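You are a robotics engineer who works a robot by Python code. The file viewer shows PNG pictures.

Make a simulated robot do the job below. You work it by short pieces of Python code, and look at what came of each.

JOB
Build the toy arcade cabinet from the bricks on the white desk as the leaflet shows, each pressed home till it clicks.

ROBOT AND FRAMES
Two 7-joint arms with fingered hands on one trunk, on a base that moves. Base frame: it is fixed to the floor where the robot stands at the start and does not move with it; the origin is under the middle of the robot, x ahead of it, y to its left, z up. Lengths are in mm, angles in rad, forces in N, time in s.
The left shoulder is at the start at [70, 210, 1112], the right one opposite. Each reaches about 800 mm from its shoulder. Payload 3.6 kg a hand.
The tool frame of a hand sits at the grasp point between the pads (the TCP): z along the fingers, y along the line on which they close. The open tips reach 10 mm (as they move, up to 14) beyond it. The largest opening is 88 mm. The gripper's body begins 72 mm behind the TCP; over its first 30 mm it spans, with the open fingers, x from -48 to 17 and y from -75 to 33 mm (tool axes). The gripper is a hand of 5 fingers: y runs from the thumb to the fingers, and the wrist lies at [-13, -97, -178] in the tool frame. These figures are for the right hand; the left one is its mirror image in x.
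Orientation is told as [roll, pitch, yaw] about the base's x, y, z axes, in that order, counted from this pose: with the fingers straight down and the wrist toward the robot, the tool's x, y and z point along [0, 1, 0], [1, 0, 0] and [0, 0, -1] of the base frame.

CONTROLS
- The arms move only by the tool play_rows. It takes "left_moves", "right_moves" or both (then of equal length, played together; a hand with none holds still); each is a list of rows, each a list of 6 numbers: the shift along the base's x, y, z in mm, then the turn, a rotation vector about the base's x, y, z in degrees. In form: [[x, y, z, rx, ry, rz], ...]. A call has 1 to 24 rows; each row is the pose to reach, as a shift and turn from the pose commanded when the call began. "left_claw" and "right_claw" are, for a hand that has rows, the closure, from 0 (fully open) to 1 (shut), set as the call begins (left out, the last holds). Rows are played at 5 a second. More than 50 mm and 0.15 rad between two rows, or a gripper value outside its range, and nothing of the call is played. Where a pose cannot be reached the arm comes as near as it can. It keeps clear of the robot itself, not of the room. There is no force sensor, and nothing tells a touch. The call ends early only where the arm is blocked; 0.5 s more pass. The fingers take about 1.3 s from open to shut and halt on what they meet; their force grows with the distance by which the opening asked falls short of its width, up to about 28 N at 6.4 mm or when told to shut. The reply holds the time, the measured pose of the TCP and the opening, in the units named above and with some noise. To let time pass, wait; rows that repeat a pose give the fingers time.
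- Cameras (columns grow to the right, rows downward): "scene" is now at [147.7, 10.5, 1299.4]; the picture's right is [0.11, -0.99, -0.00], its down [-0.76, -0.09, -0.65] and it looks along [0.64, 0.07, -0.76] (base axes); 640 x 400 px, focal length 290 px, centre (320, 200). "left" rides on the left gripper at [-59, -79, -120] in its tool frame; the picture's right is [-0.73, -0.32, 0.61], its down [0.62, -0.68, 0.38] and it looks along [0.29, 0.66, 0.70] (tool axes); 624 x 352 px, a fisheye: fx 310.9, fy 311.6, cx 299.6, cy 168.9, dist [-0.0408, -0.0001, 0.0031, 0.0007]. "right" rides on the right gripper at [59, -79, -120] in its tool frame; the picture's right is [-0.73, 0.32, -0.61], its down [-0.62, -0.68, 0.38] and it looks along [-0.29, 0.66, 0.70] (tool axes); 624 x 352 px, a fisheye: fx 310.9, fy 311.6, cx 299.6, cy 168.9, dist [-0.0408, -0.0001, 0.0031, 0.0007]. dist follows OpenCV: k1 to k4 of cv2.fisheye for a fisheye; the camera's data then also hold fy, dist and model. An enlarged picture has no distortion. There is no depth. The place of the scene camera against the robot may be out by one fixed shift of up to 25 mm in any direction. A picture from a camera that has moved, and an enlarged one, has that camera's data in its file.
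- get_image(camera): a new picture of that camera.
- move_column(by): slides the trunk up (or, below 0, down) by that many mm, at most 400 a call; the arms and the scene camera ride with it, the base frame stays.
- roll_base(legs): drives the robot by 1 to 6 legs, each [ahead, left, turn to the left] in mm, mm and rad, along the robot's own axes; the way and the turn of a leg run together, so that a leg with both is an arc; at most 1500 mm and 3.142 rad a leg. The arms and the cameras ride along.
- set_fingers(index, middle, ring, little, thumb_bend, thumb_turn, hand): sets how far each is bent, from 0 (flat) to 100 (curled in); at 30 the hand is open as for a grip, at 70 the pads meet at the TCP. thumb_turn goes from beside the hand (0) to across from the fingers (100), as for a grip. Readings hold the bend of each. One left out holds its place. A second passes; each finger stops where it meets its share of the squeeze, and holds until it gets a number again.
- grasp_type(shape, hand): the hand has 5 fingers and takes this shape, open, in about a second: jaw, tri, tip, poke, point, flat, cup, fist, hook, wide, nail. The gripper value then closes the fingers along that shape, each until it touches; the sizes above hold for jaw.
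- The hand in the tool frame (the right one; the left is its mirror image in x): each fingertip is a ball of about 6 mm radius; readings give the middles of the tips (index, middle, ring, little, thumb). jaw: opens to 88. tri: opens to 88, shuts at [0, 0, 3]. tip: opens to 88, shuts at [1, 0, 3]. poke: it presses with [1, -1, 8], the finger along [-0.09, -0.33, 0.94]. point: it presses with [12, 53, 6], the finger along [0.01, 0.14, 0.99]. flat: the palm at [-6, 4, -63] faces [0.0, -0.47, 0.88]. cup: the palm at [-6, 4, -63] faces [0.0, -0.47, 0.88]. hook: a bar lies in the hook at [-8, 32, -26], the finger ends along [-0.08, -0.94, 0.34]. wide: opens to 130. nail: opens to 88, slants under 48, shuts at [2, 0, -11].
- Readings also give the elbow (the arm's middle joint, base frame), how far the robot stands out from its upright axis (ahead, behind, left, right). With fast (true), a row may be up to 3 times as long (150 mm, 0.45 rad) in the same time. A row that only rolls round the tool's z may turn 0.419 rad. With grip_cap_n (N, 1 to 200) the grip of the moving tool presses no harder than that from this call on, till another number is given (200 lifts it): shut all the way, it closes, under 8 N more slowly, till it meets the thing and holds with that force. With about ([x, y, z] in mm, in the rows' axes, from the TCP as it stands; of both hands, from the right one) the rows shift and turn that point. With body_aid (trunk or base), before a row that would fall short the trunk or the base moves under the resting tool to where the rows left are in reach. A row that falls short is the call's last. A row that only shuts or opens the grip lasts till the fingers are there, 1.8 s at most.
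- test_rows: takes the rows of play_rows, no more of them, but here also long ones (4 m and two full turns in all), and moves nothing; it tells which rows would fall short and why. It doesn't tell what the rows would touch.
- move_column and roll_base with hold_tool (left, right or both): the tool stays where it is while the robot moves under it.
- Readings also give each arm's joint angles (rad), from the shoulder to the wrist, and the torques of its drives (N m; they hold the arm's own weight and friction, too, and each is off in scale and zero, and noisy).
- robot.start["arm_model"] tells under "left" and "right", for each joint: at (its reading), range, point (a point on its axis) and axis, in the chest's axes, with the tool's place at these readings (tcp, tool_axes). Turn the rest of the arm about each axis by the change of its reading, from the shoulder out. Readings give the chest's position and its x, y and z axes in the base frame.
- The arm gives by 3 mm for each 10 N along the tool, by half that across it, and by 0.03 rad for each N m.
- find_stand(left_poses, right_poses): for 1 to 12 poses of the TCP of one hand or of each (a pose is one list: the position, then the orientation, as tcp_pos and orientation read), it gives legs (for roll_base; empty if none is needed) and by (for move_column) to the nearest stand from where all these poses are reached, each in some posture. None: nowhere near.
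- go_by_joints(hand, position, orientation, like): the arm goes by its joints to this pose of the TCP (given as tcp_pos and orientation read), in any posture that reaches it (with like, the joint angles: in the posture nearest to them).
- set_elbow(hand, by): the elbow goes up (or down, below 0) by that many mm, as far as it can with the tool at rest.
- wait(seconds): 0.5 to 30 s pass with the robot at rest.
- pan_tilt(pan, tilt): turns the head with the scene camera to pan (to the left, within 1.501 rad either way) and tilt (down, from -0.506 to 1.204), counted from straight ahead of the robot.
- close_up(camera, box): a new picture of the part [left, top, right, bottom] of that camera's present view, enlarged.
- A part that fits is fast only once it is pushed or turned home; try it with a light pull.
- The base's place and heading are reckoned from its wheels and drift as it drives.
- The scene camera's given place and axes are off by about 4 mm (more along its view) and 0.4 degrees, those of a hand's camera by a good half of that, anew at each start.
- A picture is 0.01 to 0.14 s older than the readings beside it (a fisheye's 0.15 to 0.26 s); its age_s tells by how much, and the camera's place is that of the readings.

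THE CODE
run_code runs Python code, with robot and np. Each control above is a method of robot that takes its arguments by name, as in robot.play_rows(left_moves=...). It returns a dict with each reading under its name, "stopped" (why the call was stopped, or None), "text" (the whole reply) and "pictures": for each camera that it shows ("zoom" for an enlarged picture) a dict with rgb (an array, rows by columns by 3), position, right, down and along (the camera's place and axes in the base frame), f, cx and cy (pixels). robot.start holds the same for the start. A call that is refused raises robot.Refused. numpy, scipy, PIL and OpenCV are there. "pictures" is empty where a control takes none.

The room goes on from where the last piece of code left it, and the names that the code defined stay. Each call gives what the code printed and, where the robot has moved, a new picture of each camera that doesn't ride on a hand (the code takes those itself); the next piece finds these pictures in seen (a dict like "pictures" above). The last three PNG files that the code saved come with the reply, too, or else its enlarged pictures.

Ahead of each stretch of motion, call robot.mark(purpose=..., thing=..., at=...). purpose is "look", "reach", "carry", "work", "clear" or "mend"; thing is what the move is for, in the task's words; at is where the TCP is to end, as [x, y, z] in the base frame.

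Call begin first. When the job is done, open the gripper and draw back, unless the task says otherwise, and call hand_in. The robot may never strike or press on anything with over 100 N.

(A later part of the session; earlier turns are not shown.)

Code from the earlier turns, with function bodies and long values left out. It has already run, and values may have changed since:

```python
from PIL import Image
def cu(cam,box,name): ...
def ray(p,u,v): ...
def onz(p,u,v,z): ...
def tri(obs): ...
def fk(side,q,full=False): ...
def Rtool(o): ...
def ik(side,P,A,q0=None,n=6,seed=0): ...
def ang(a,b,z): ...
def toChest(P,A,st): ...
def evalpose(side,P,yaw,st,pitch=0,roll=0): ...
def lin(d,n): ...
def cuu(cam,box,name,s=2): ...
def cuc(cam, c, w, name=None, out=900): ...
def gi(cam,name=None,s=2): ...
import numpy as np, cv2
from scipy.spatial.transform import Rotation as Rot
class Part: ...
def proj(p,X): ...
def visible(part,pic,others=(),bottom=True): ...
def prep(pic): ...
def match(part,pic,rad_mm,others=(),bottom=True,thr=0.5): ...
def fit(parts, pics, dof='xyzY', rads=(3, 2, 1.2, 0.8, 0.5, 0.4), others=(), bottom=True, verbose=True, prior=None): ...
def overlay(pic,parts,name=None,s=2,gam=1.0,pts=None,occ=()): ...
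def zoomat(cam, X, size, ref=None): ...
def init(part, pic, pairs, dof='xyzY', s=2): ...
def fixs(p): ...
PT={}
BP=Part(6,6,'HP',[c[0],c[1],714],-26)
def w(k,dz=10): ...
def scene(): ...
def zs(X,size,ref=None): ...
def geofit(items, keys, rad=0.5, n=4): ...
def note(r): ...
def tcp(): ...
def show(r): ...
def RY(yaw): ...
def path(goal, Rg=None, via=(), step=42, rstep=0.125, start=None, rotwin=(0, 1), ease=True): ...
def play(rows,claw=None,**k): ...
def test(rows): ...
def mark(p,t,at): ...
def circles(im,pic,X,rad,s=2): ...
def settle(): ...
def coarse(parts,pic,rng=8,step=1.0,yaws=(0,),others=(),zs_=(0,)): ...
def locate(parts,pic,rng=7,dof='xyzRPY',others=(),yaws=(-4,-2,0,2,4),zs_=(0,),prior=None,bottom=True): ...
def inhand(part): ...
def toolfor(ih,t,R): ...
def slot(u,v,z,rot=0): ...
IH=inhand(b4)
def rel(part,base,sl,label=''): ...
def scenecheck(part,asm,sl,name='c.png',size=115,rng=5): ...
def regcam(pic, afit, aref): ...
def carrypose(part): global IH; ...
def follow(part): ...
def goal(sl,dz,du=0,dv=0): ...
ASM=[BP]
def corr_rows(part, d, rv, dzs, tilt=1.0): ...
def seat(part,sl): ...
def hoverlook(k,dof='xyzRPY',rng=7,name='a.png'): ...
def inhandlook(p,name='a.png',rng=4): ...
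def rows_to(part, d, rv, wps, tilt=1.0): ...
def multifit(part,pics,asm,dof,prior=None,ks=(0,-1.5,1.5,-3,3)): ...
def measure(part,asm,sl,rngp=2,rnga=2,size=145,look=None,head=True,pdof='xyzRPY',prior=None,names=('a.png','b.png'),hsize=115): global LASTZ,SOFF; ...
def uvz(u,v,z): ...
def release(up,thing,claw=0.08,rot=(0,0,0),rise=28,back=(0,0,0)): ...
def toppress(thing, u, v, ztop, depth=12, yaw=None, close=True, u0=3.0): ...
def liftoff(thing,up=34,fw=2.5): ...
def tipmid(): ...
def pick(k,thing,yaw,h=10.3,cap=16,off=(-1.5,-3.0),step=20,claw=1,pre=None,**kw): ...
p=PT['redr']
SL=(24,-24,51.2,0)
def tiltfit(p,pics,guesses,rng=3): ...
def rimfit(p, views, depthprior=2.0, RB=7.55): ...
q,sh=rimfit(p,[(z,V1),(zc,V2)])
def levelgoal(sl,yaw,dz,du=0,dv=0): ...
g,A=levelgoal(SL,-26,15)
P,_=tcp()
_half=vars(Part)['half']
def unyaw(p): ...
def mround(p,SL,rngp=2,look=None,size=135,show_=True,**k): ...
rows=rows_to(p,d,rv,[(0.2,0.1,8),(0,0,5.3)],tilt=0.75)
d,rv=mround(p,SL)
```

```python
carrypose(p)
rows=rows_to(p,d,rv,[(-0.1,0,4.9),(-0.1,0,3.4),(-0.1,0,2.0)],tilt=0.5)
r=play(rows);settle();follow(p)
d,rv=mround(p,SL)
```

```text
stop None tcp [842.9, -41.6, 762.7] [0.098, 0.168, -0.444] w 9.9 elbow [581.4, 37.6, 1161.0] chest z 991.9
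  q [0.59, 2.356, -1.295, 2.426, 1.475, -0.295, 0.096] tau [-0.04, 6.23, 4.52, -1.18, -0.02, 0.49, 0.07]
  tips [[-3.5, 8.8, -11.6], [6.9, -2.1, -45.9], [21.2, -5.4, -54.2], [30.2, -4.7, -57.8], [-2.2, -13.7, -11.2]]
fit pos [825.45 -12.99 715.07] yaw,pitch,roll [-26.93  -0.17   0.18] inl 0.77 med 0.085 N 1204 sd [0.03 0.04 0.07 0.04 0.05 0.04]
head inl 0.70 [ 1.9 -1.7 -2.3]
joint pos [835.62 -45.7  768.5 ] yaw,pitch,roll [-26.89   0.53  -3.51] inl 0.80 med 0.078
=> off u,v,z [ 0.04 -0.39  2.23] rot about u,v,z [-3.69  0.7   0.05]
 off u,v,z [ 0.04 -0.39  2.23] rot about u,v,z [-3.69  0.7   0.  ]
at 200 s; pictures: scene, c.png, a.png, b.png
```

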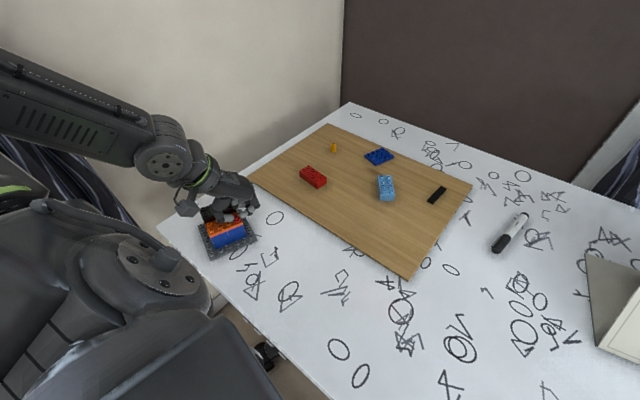

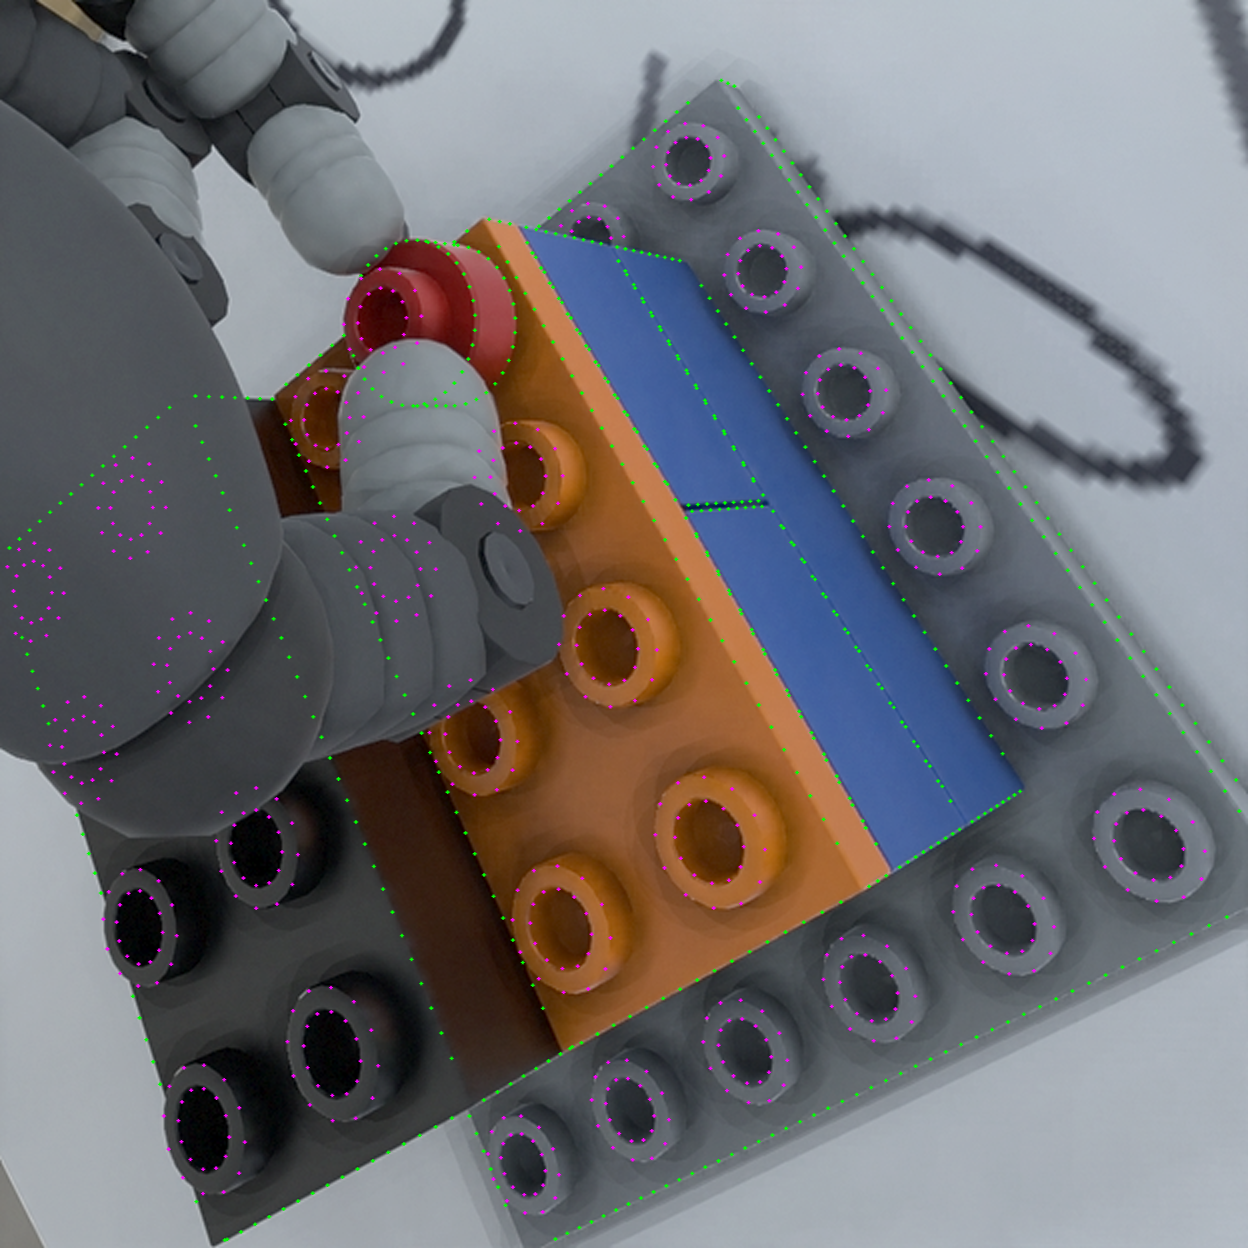

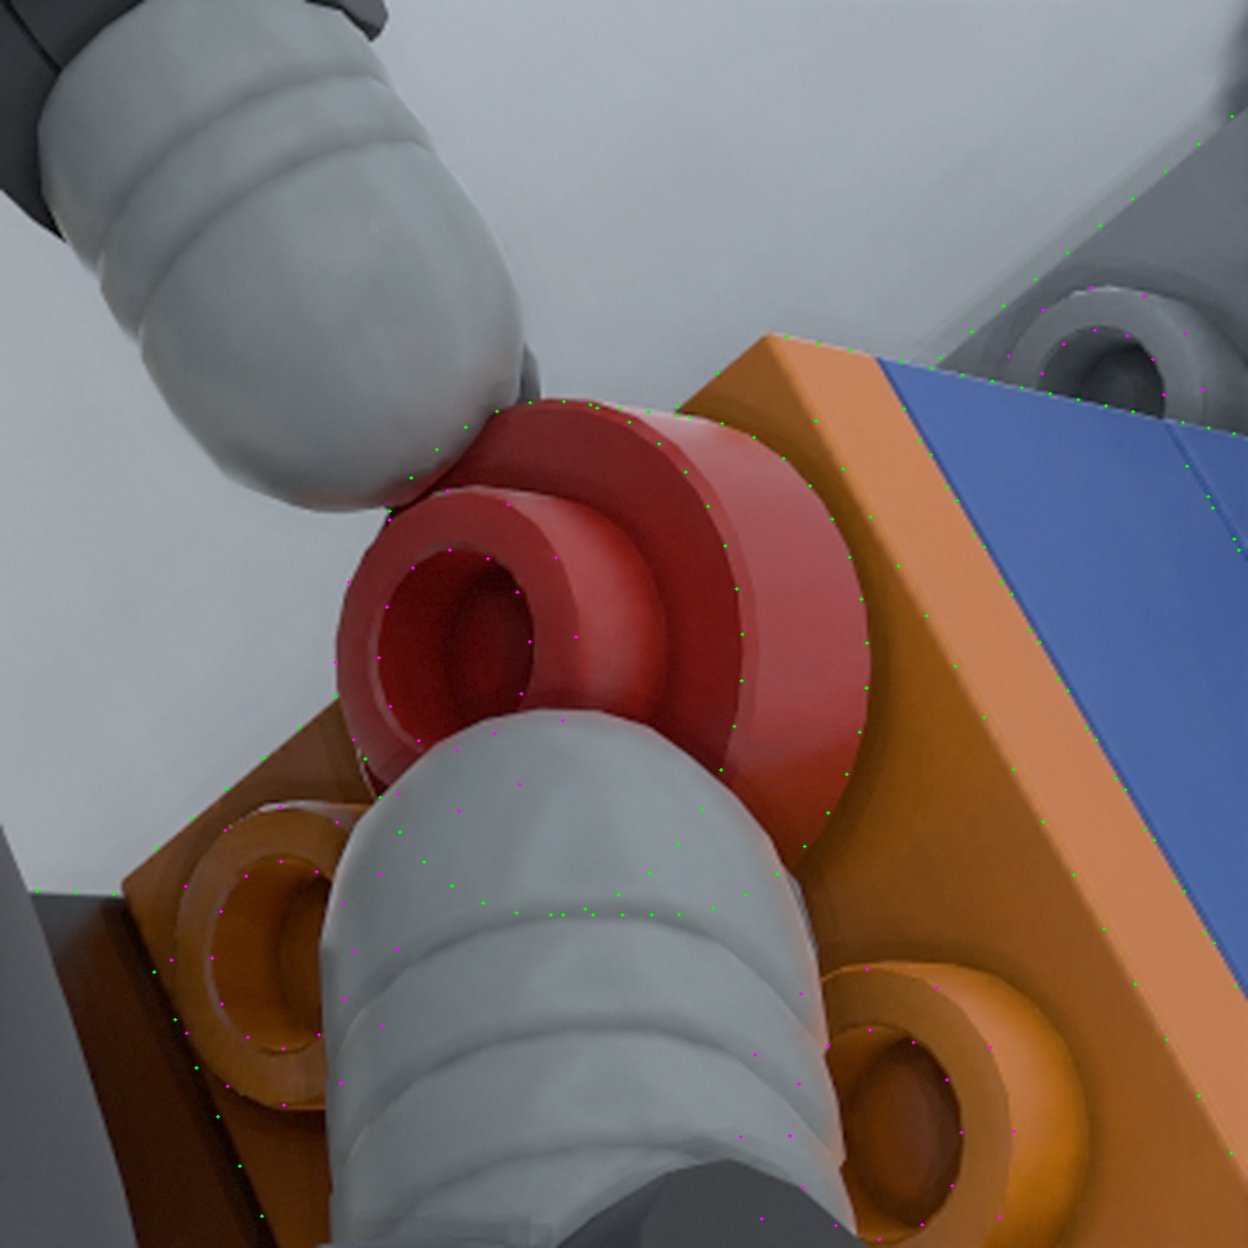

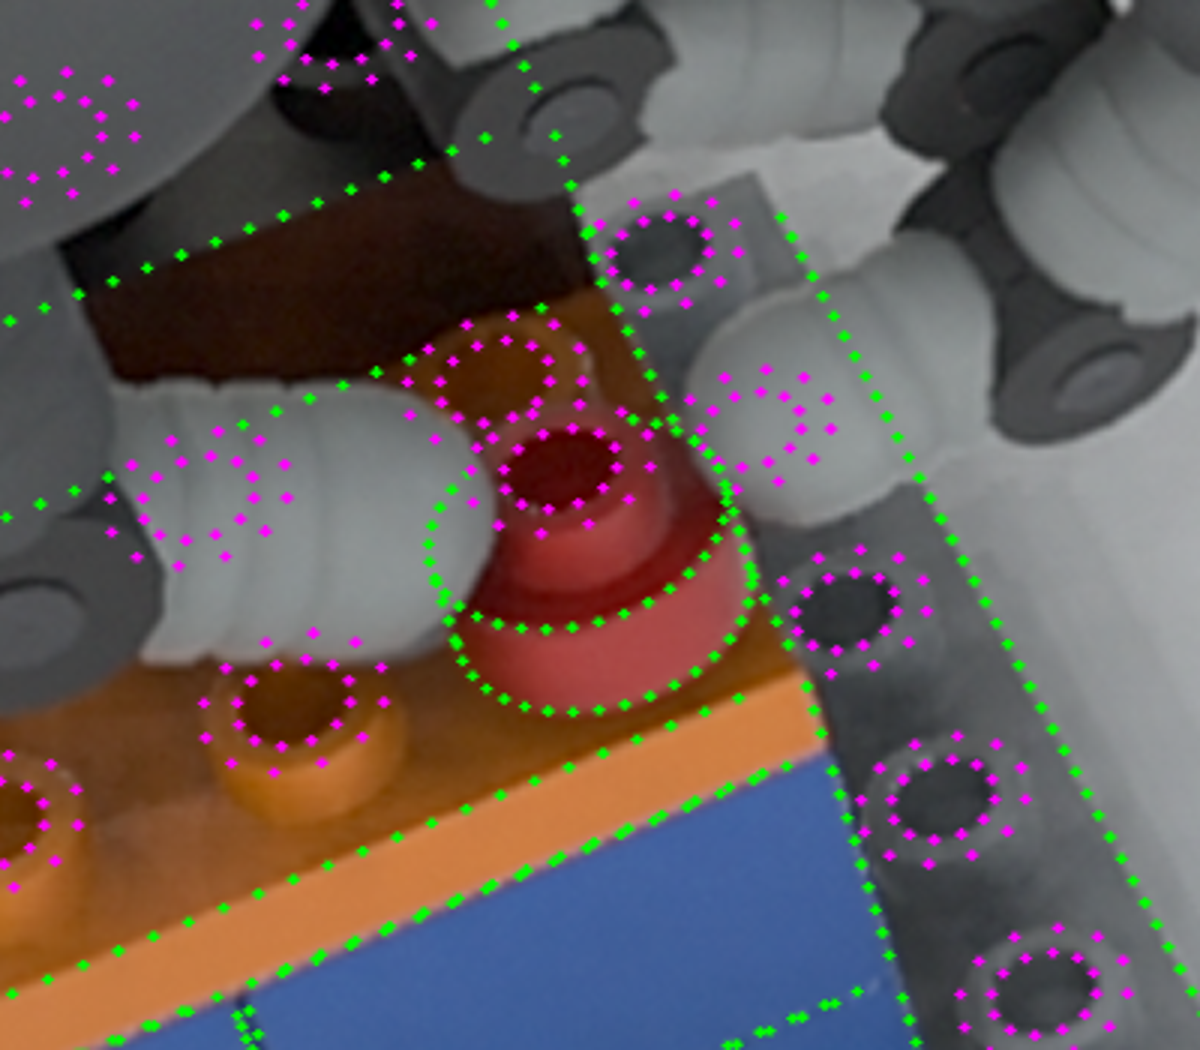

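```python
P0,_=tcp();mark('work','red round plate',P0-[0,0,2.2])
s=uvz(0,-0.3,0)
r=play([list(s+[0,0,z])+[0,0,0] for z in (-1.8,-3.6,-5.2)]);r=settle();show(r)
GIVE=tcp()[0][2]-(P0[2]-5.2);print('give',GIVE)
p.t=slot(*SL)[0]+[0,0,0.6];d,rv=mround(p,SL)
```

```text
stop None tcp [841.9, -41.0, 759.2] [0.098, 0.168, -0.444] w 10.9 elbow [580.0, 40.7, 1158.2] chest z 992.0
  q [0.592, 2.347, -1.306, 2.424, 1.443, -0.293, 0.12] tau [-0.64, 5.06, 2.93, -0.84, -0.04, 0.07, 0.03]
  tips [[-3.5, 8.8, -11.6], [6.9, -2.1, -45.9], [21.2, -5.4, -54.2], [30.2, -4.7, -57.8], [-1.6, -14.4, -11.9]]
stop None tcp [841.9, -40.9, 759.1] [0.098, 0.168, -0.444] w 11.1 elbow [580.0, 40.7, 1158.2] chest z 991.9
  q [0.59, 2.347, -1.306, 2.424, 1.445, -0.293, 0.119] tau [-1.47, 5.81, 3.35, -0.75, 0.15, 0.07, -0.05]
  tips [[-3.5, 8.8, -11.6], [6.9, -2.1, -45.9], [21.2, -5.4, -54.2], [30.2, -4.7, -57.8], [-3.1, -14.3, -12.0]]
give 1.900000000000091
fit pos [825.33 -13.9  714.14] yaw,pitch,roll [-26.94  -0.15   0.1 ] inl 0.77 med 0.081 N 1193 sd [0.03 0.04 0.07 0.04 0.05 0.04]
head inl 0.69 [ 2.  -0.8 -1.4]
joint pos [835.54 -46.53 765.44] yaw,pitch,roll [-2.692e+01  1.000e-02 -2.140e+00] inl 0.76 med 0.065
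=> off u,v,z [ 0.02 -0.37  0.08] rot about u,v,z [-2.24  0.15  0.02]
 off u,v,z [ 0.02 -0.37  0.08] rot about u,v,z [-2.24  0.15  0.  ]
at 201 s; pictures: scene, c.png, a.png, b.png
```

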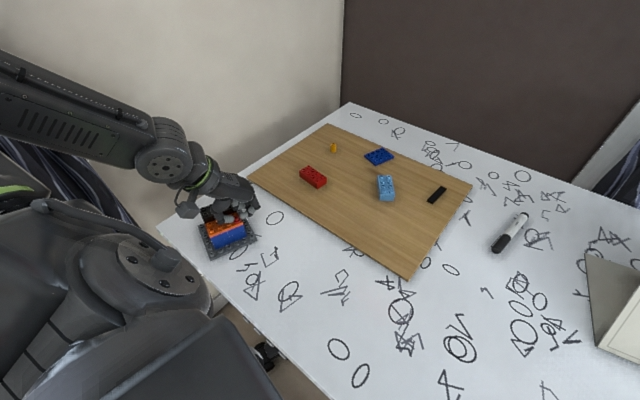

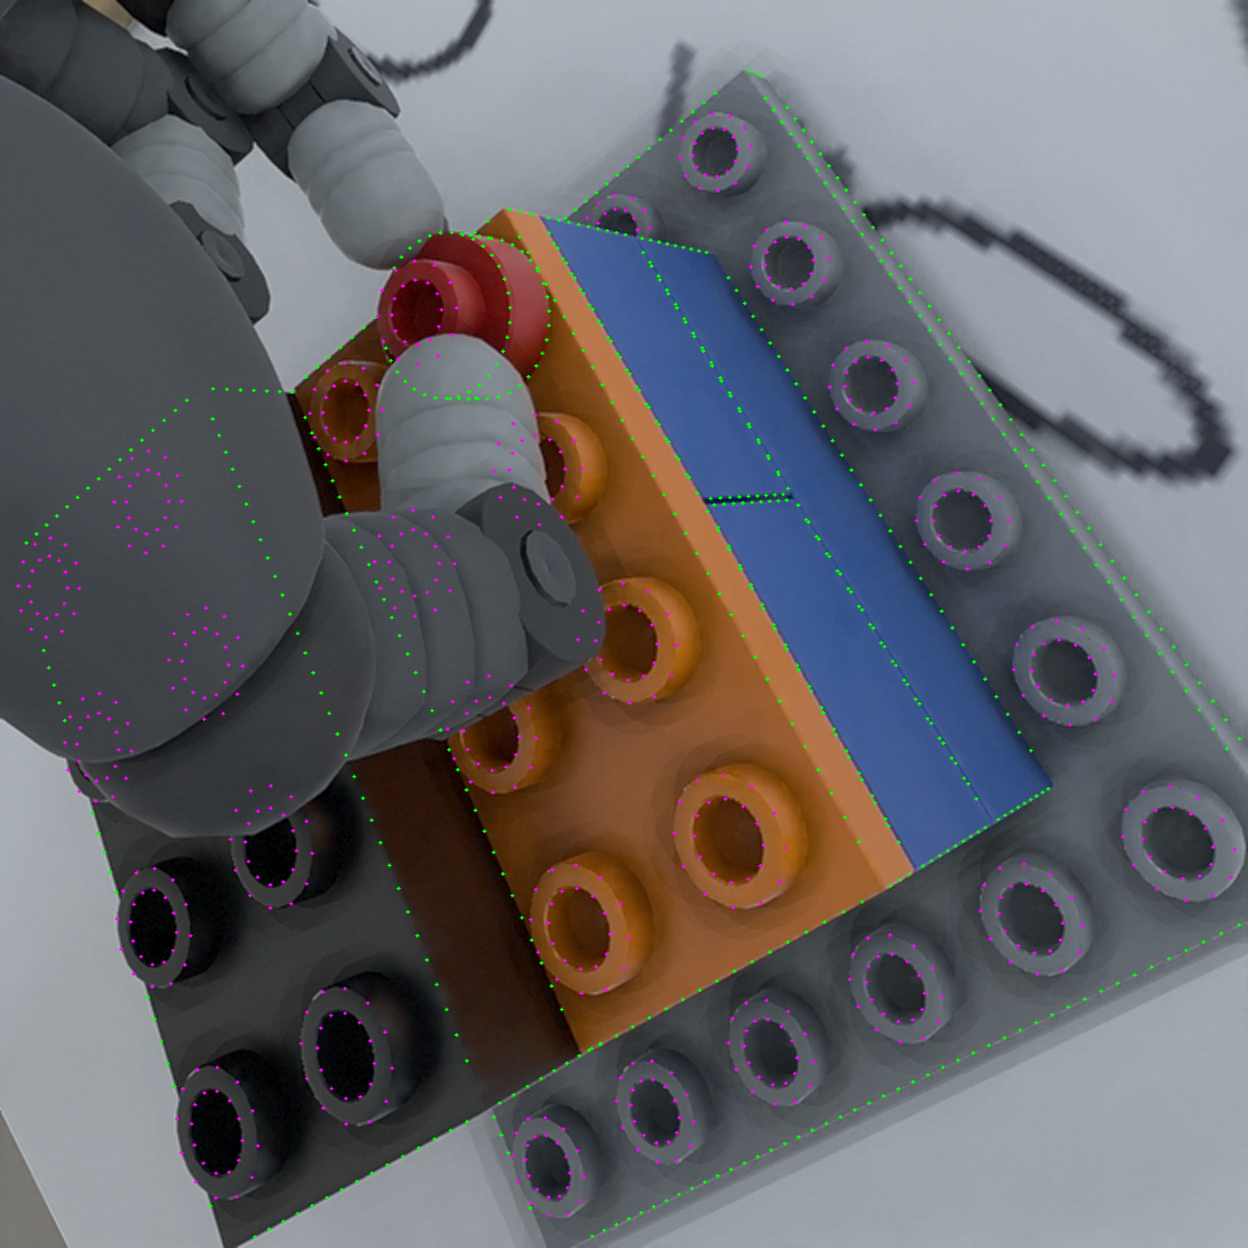

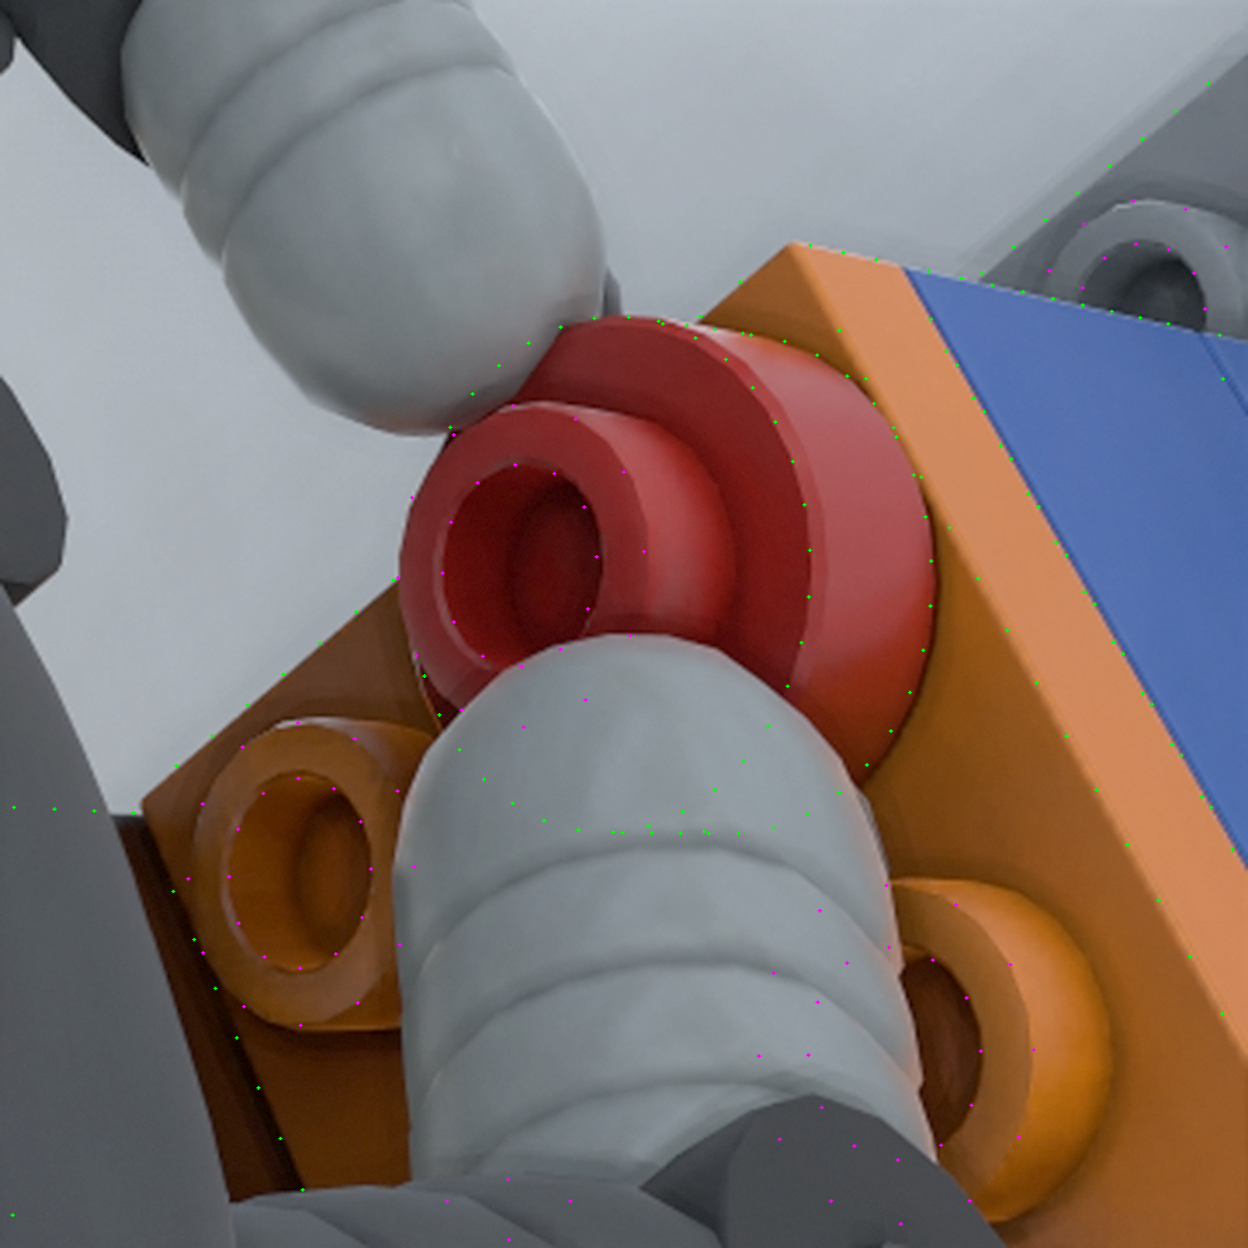

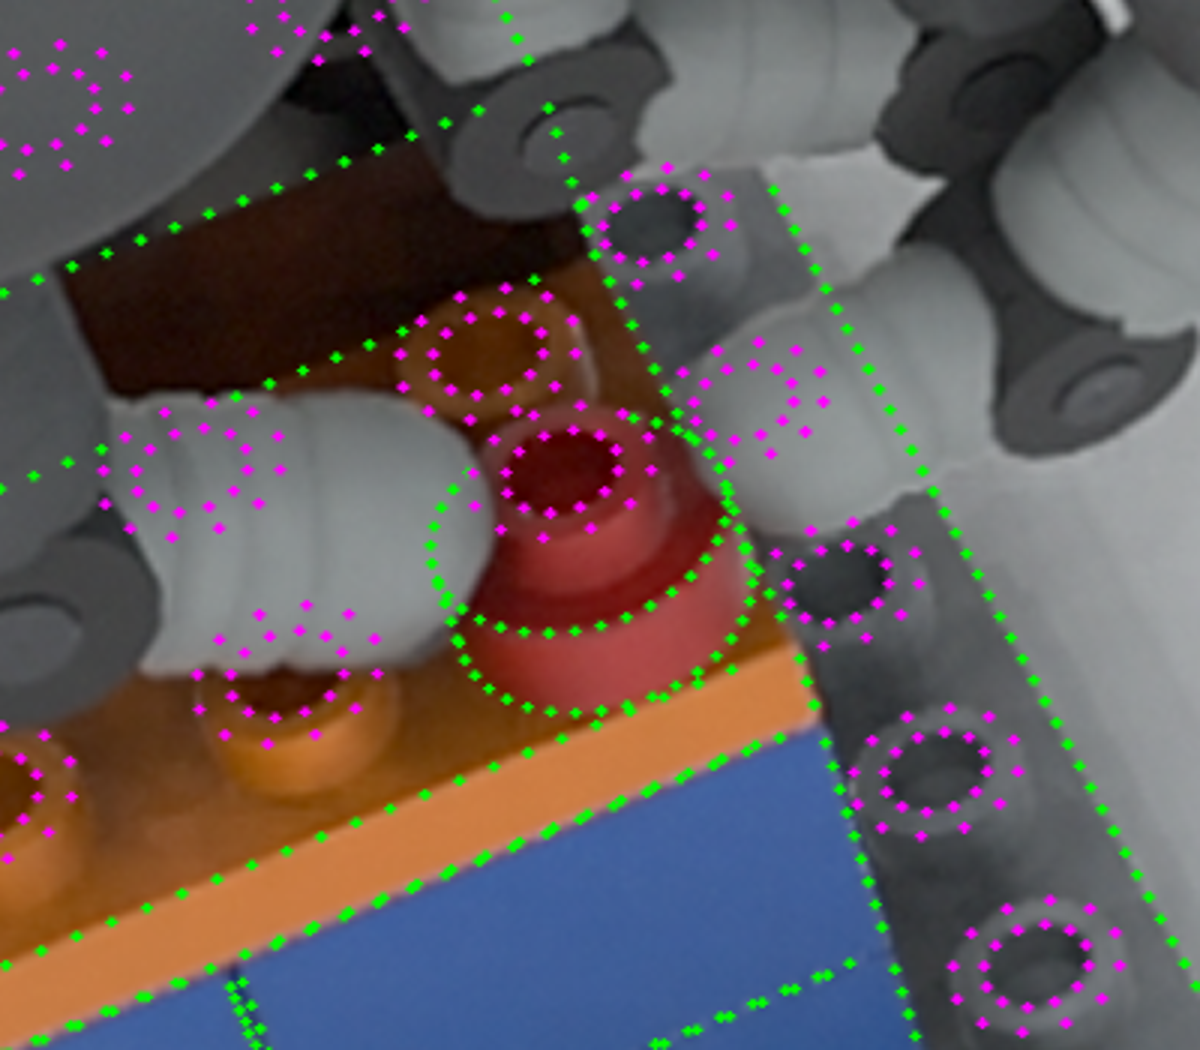

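```python
P0,_=tcp();mark('work','red round plate',P0+[0,0,2])
r=play([[0,0,z,0,0,0] for z in (2.2,4.6)]);r=settle();show(r)
print('rose',tcp()[0]-P0)
d,rv=mround(p,SL)
```

```text
stop None tcp [842.5, -38.4, 761.1] [0.096, 0.168, -0.444] w 9.5 elbow [579.9, 34.3, 1159.5] chest z 991.7
  q [0.586, 2.356, -1.302, 2.426, 1.471, -0.29, 0.094] tau [0.6, 8.25, 5.27, -1.34, 0.12, 0.61, 0.05]
  tips [[-3.5, 8.8, -11.6], [6.9, -2.1, -45.9], [21.2, -5.4, -54.2], [30.2, -4.7, -57.8], [-4.1, -14.0, -10.8]]
stop None tcp [842.6, -38.3, 761.5] [0.096, 0.168, -0.444] w 9.5 elbow [580.8, 39.1, 1163.2] chest z 991.8
  q [0.586, 2.356, -1.302, 2.426, 1.473, -0.29, 0.094] tau [1.21, 7.46, 4.75, -1.47, 0.02, 0.55, 0.08]
  tips [[-3.5, 8.8, -11.6], [6.9, -2.1, -45.9], [21.2, -5.4, -54.2], [30.2, -4.7, -57.8], [-4.1, -14.0, -10.8]]
rose [0.7 2.6 2.4]
fit pos [825.14 -14.49 714.36] yaw,pitch,roll [-26.44  -0.54  -0.04] inl 0.78 med 0.082 N 1204 sd [0.03 0.04 0.07 0.04 0.05 0.04]
head inl 0.72 [ 1.3 -0.5 -1.2]
joint pos [835.45 -46.69 765.78] yaw,pitch,roll [-26.94  -0.54  -2.25] inl 0.79 med 0.060
=> off u,v,z [ 0.05 -0.29 -0.02] rot about u,v,z [-2.21  0.01 -0.51]
 off u,v,z [ 0.05 -0.29 -0.02] rot about u,v,z [-2.21  0.02  0.  ]
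at 202 s; pictures: scene, c.png, a.png, b.png
```

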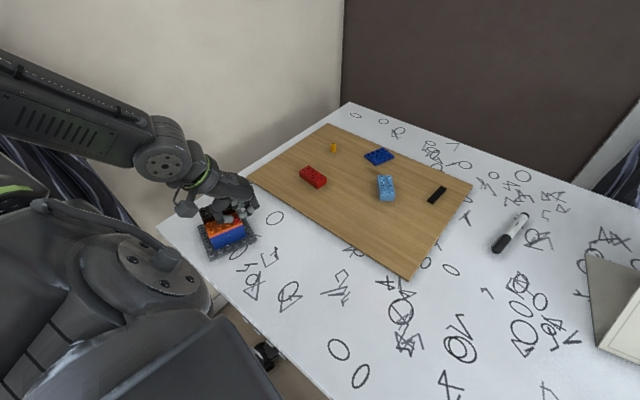

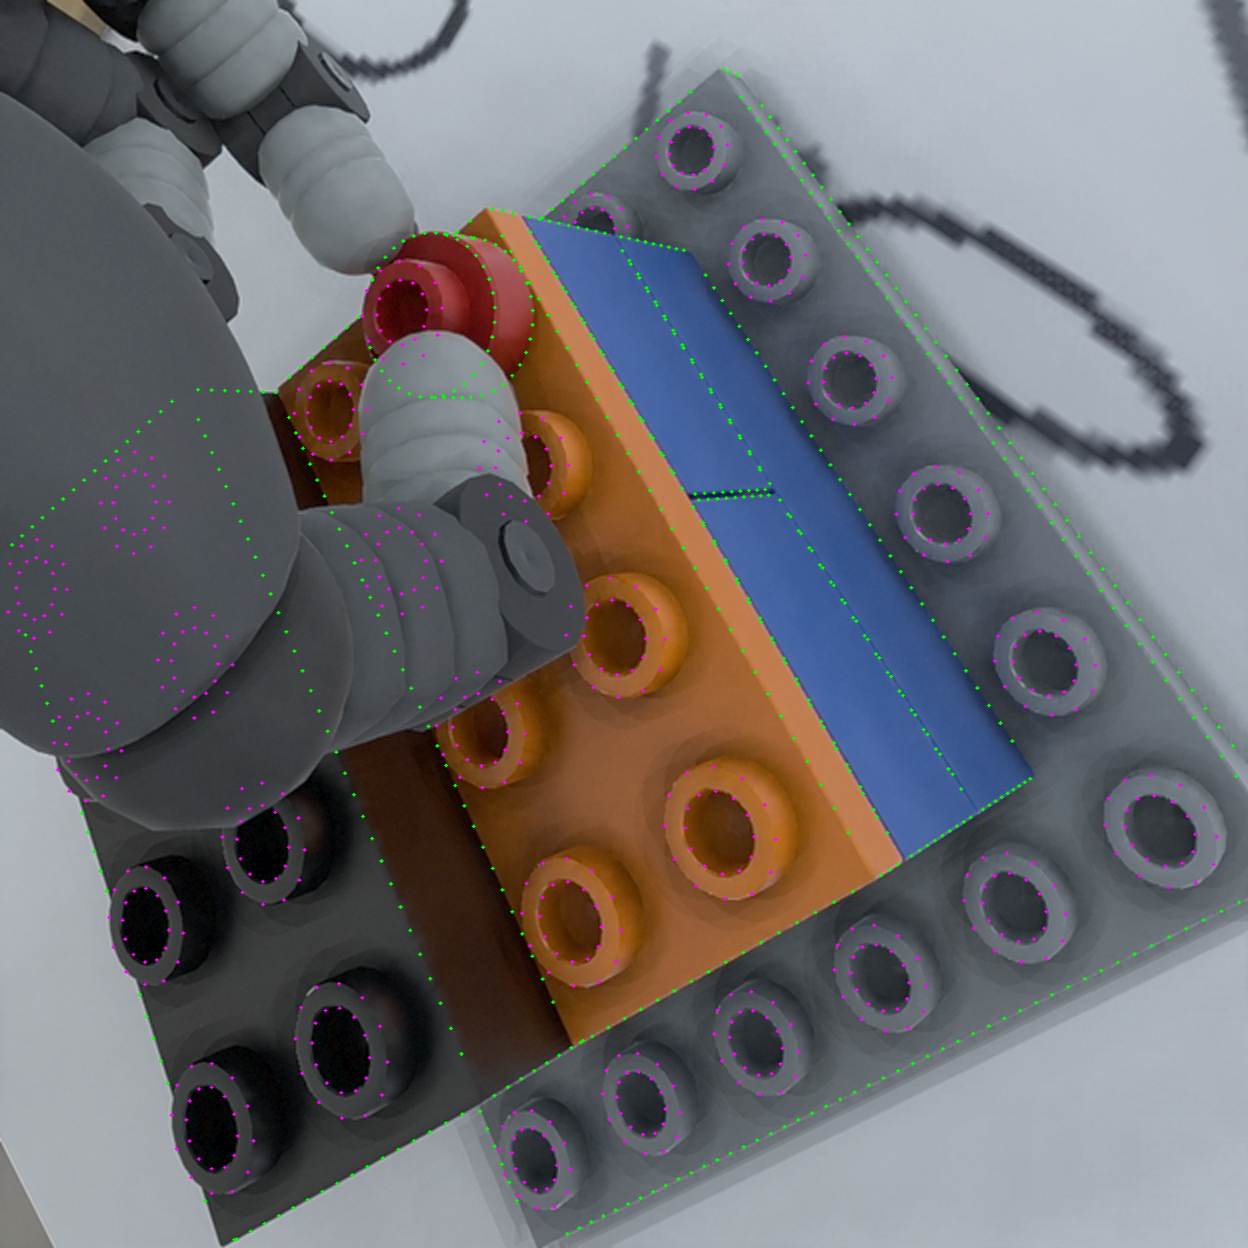

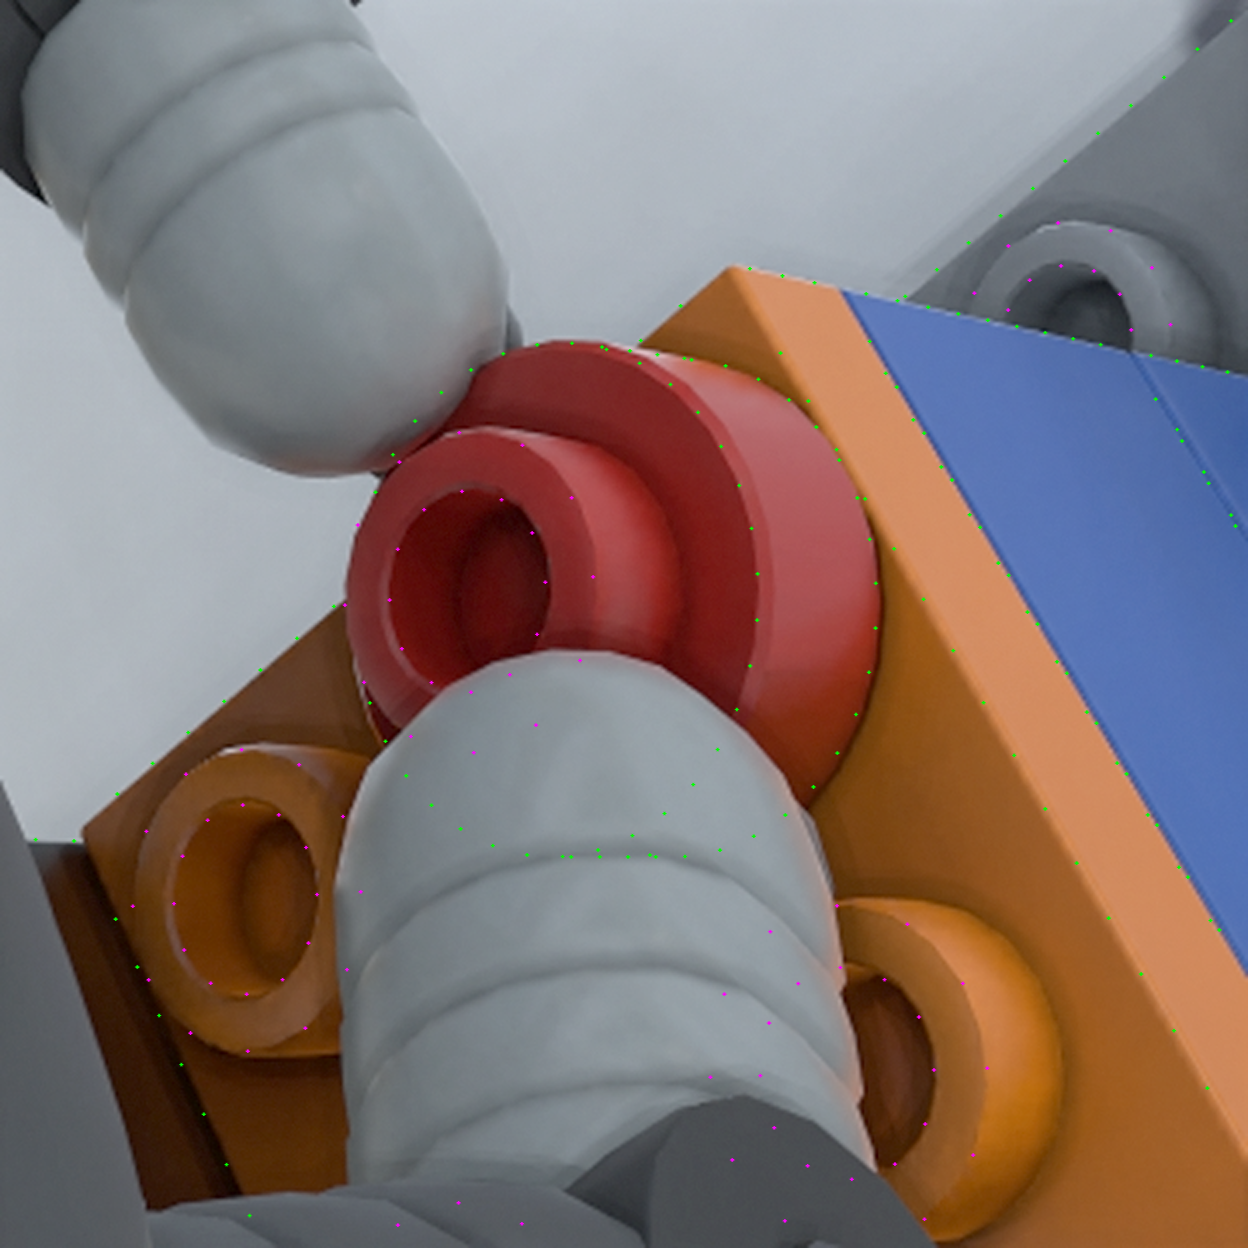

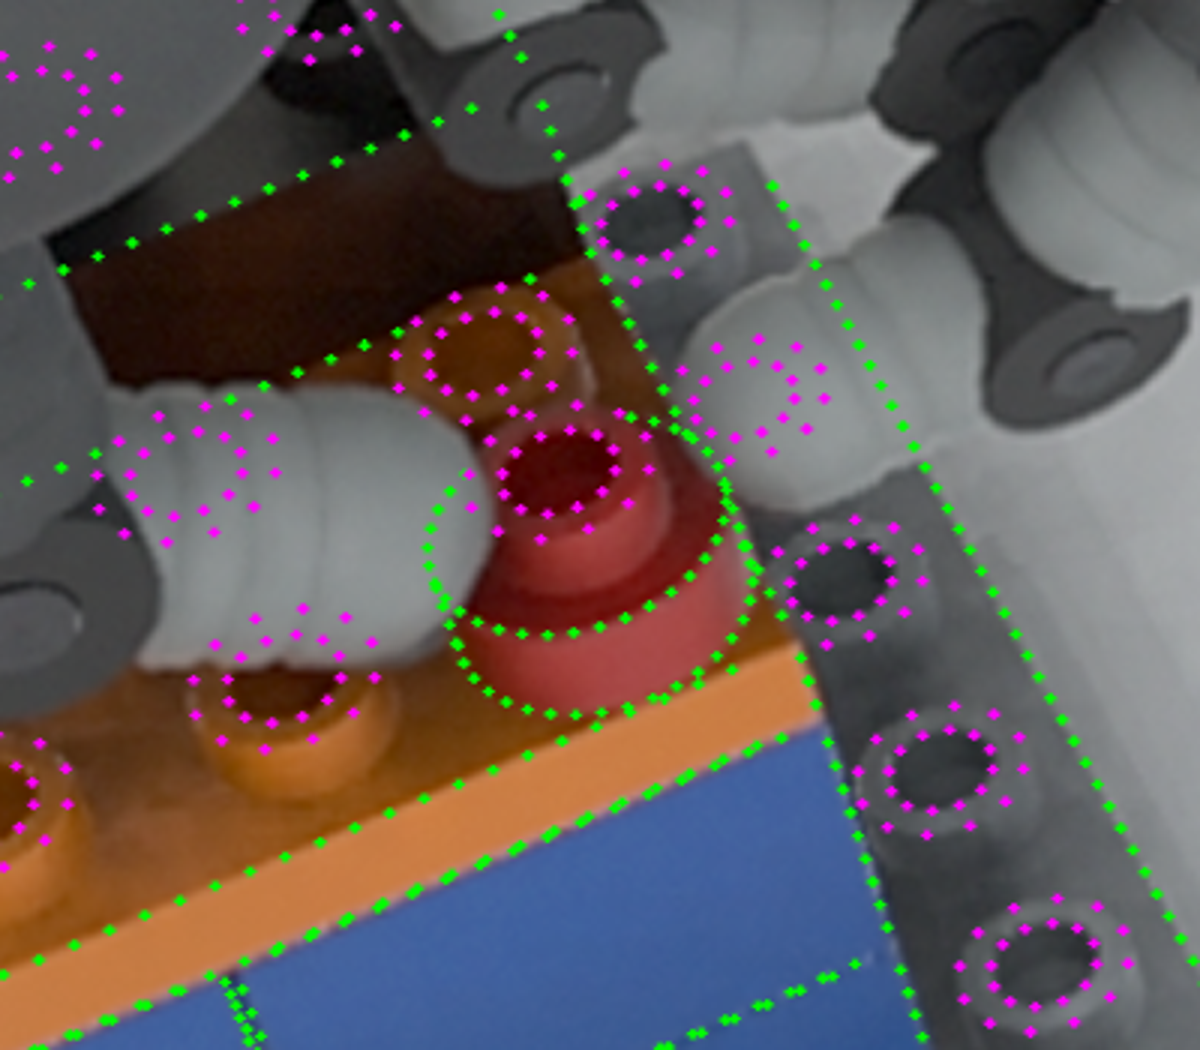

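```python
seat(p,SL)
P,A=tcp();mark('clear','red round plate',P+[0,0,30])
r=play([[0,0,z,0,0,0] for z in (-0.5,0.5,6,18,30)],claw=0.62)
p=PT['yellow'];YAWP=-26;A=RY(YAWP);g=p.t-A@np.array([-3.8,-2,0]);g[2]=768
mark('reach','yellow round brick',g);P,_=tcp()
rows=path(g,A,via=[P+[40,3,12],[1060,-48,800]],rotwin=(0,0.7))
if not r['stopped'] and test(rows):
    r=play(rows)
    r=note(robot.grasp_type(shape='tip',hand='left'));show(r)
    hoverlook('yellow',dof='xy');gi('left','c.png')
    zc=zs(BP.t+[0,0,35],130);Image.fromarray(zc['rgb']).resize((1280,800)).save('b.png')
```

```text
stop None tcp [842.8, -39.9, 792.2] [0.096, 0.168, -0.444] w 33.0 elbow [558.6, 25.7, 1170.9] chest z 991.8
  q [0.641, 2.433, -1.239, 2.438, 1.738, -0.367, -0.117] tau [0.66, 7.37, 5.3, -1.88, 0.1, 0.43, 0.08]
  tips [[-0.8, 23.2, -10.1], [7.3, -2.8, -40.4], [20.6, -6.8, -45.9], [29.6, -6.4, -52.1], [-1.4, -22.7, -11.3]]
every row is in reach
left fingertips at the last pose, as now bent (base frame): [[1196.0, -63.0, 778.0], [1176.0, -44.0, 807.0], [1179.0, -30.0, 813.0], [1182.0, -22.0, 820.0], [1155.0, -43.0, 778.0]]
stop None tcp [1175.7, -51.3, 765.9] [-0.001, 0.0, -0.453] w 33.2 elbow [804.9, 11.9, 912.9] chest z 991.0
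  q [0.785, 1.145, -0.525, 1.19, 1.393, -1.119, -0.356] tau [10.83, 7.78, 6.63, 1.62, 0.2, 0.58, 0.01]
  tips [[-0.8, 23.2, -10.1], [7.3, -2.8, -40.4], [20.6, -6.8, -45.9], [29.6, -6.4, -52.1], [-1.4, -22.7, -11.3]]
stop None tcp [1176.2, -51.8, 765.7] [0.001, -0.002, -0.451] w 76.9 elbow [804.9, 11.9, 912.9] chest z 991.0
  q [0.785, 1.145, -0.527, 1.194, 1.388, -1.115, -0.353] tau [10.95, 7.8, 7.05, 1.39, 0.22, 0.55, -0.03]
  tips [[-0.4, 49.7, 1.6], [7.3, -2.8, -40.4], [20.6, -6.8, -45.9], [29.6, -6.4, -52.1], [-0.8, -48.9, 2.0]]
fit pos [1175.62  -55.08  724.1 ] yaw,pitch,roll [0. 0. 0.] inl 0.88 med 0.089 N 103 sd [0.07 0.06]
at 211 s; pictures: scene, a.png, c.png, b.png
```

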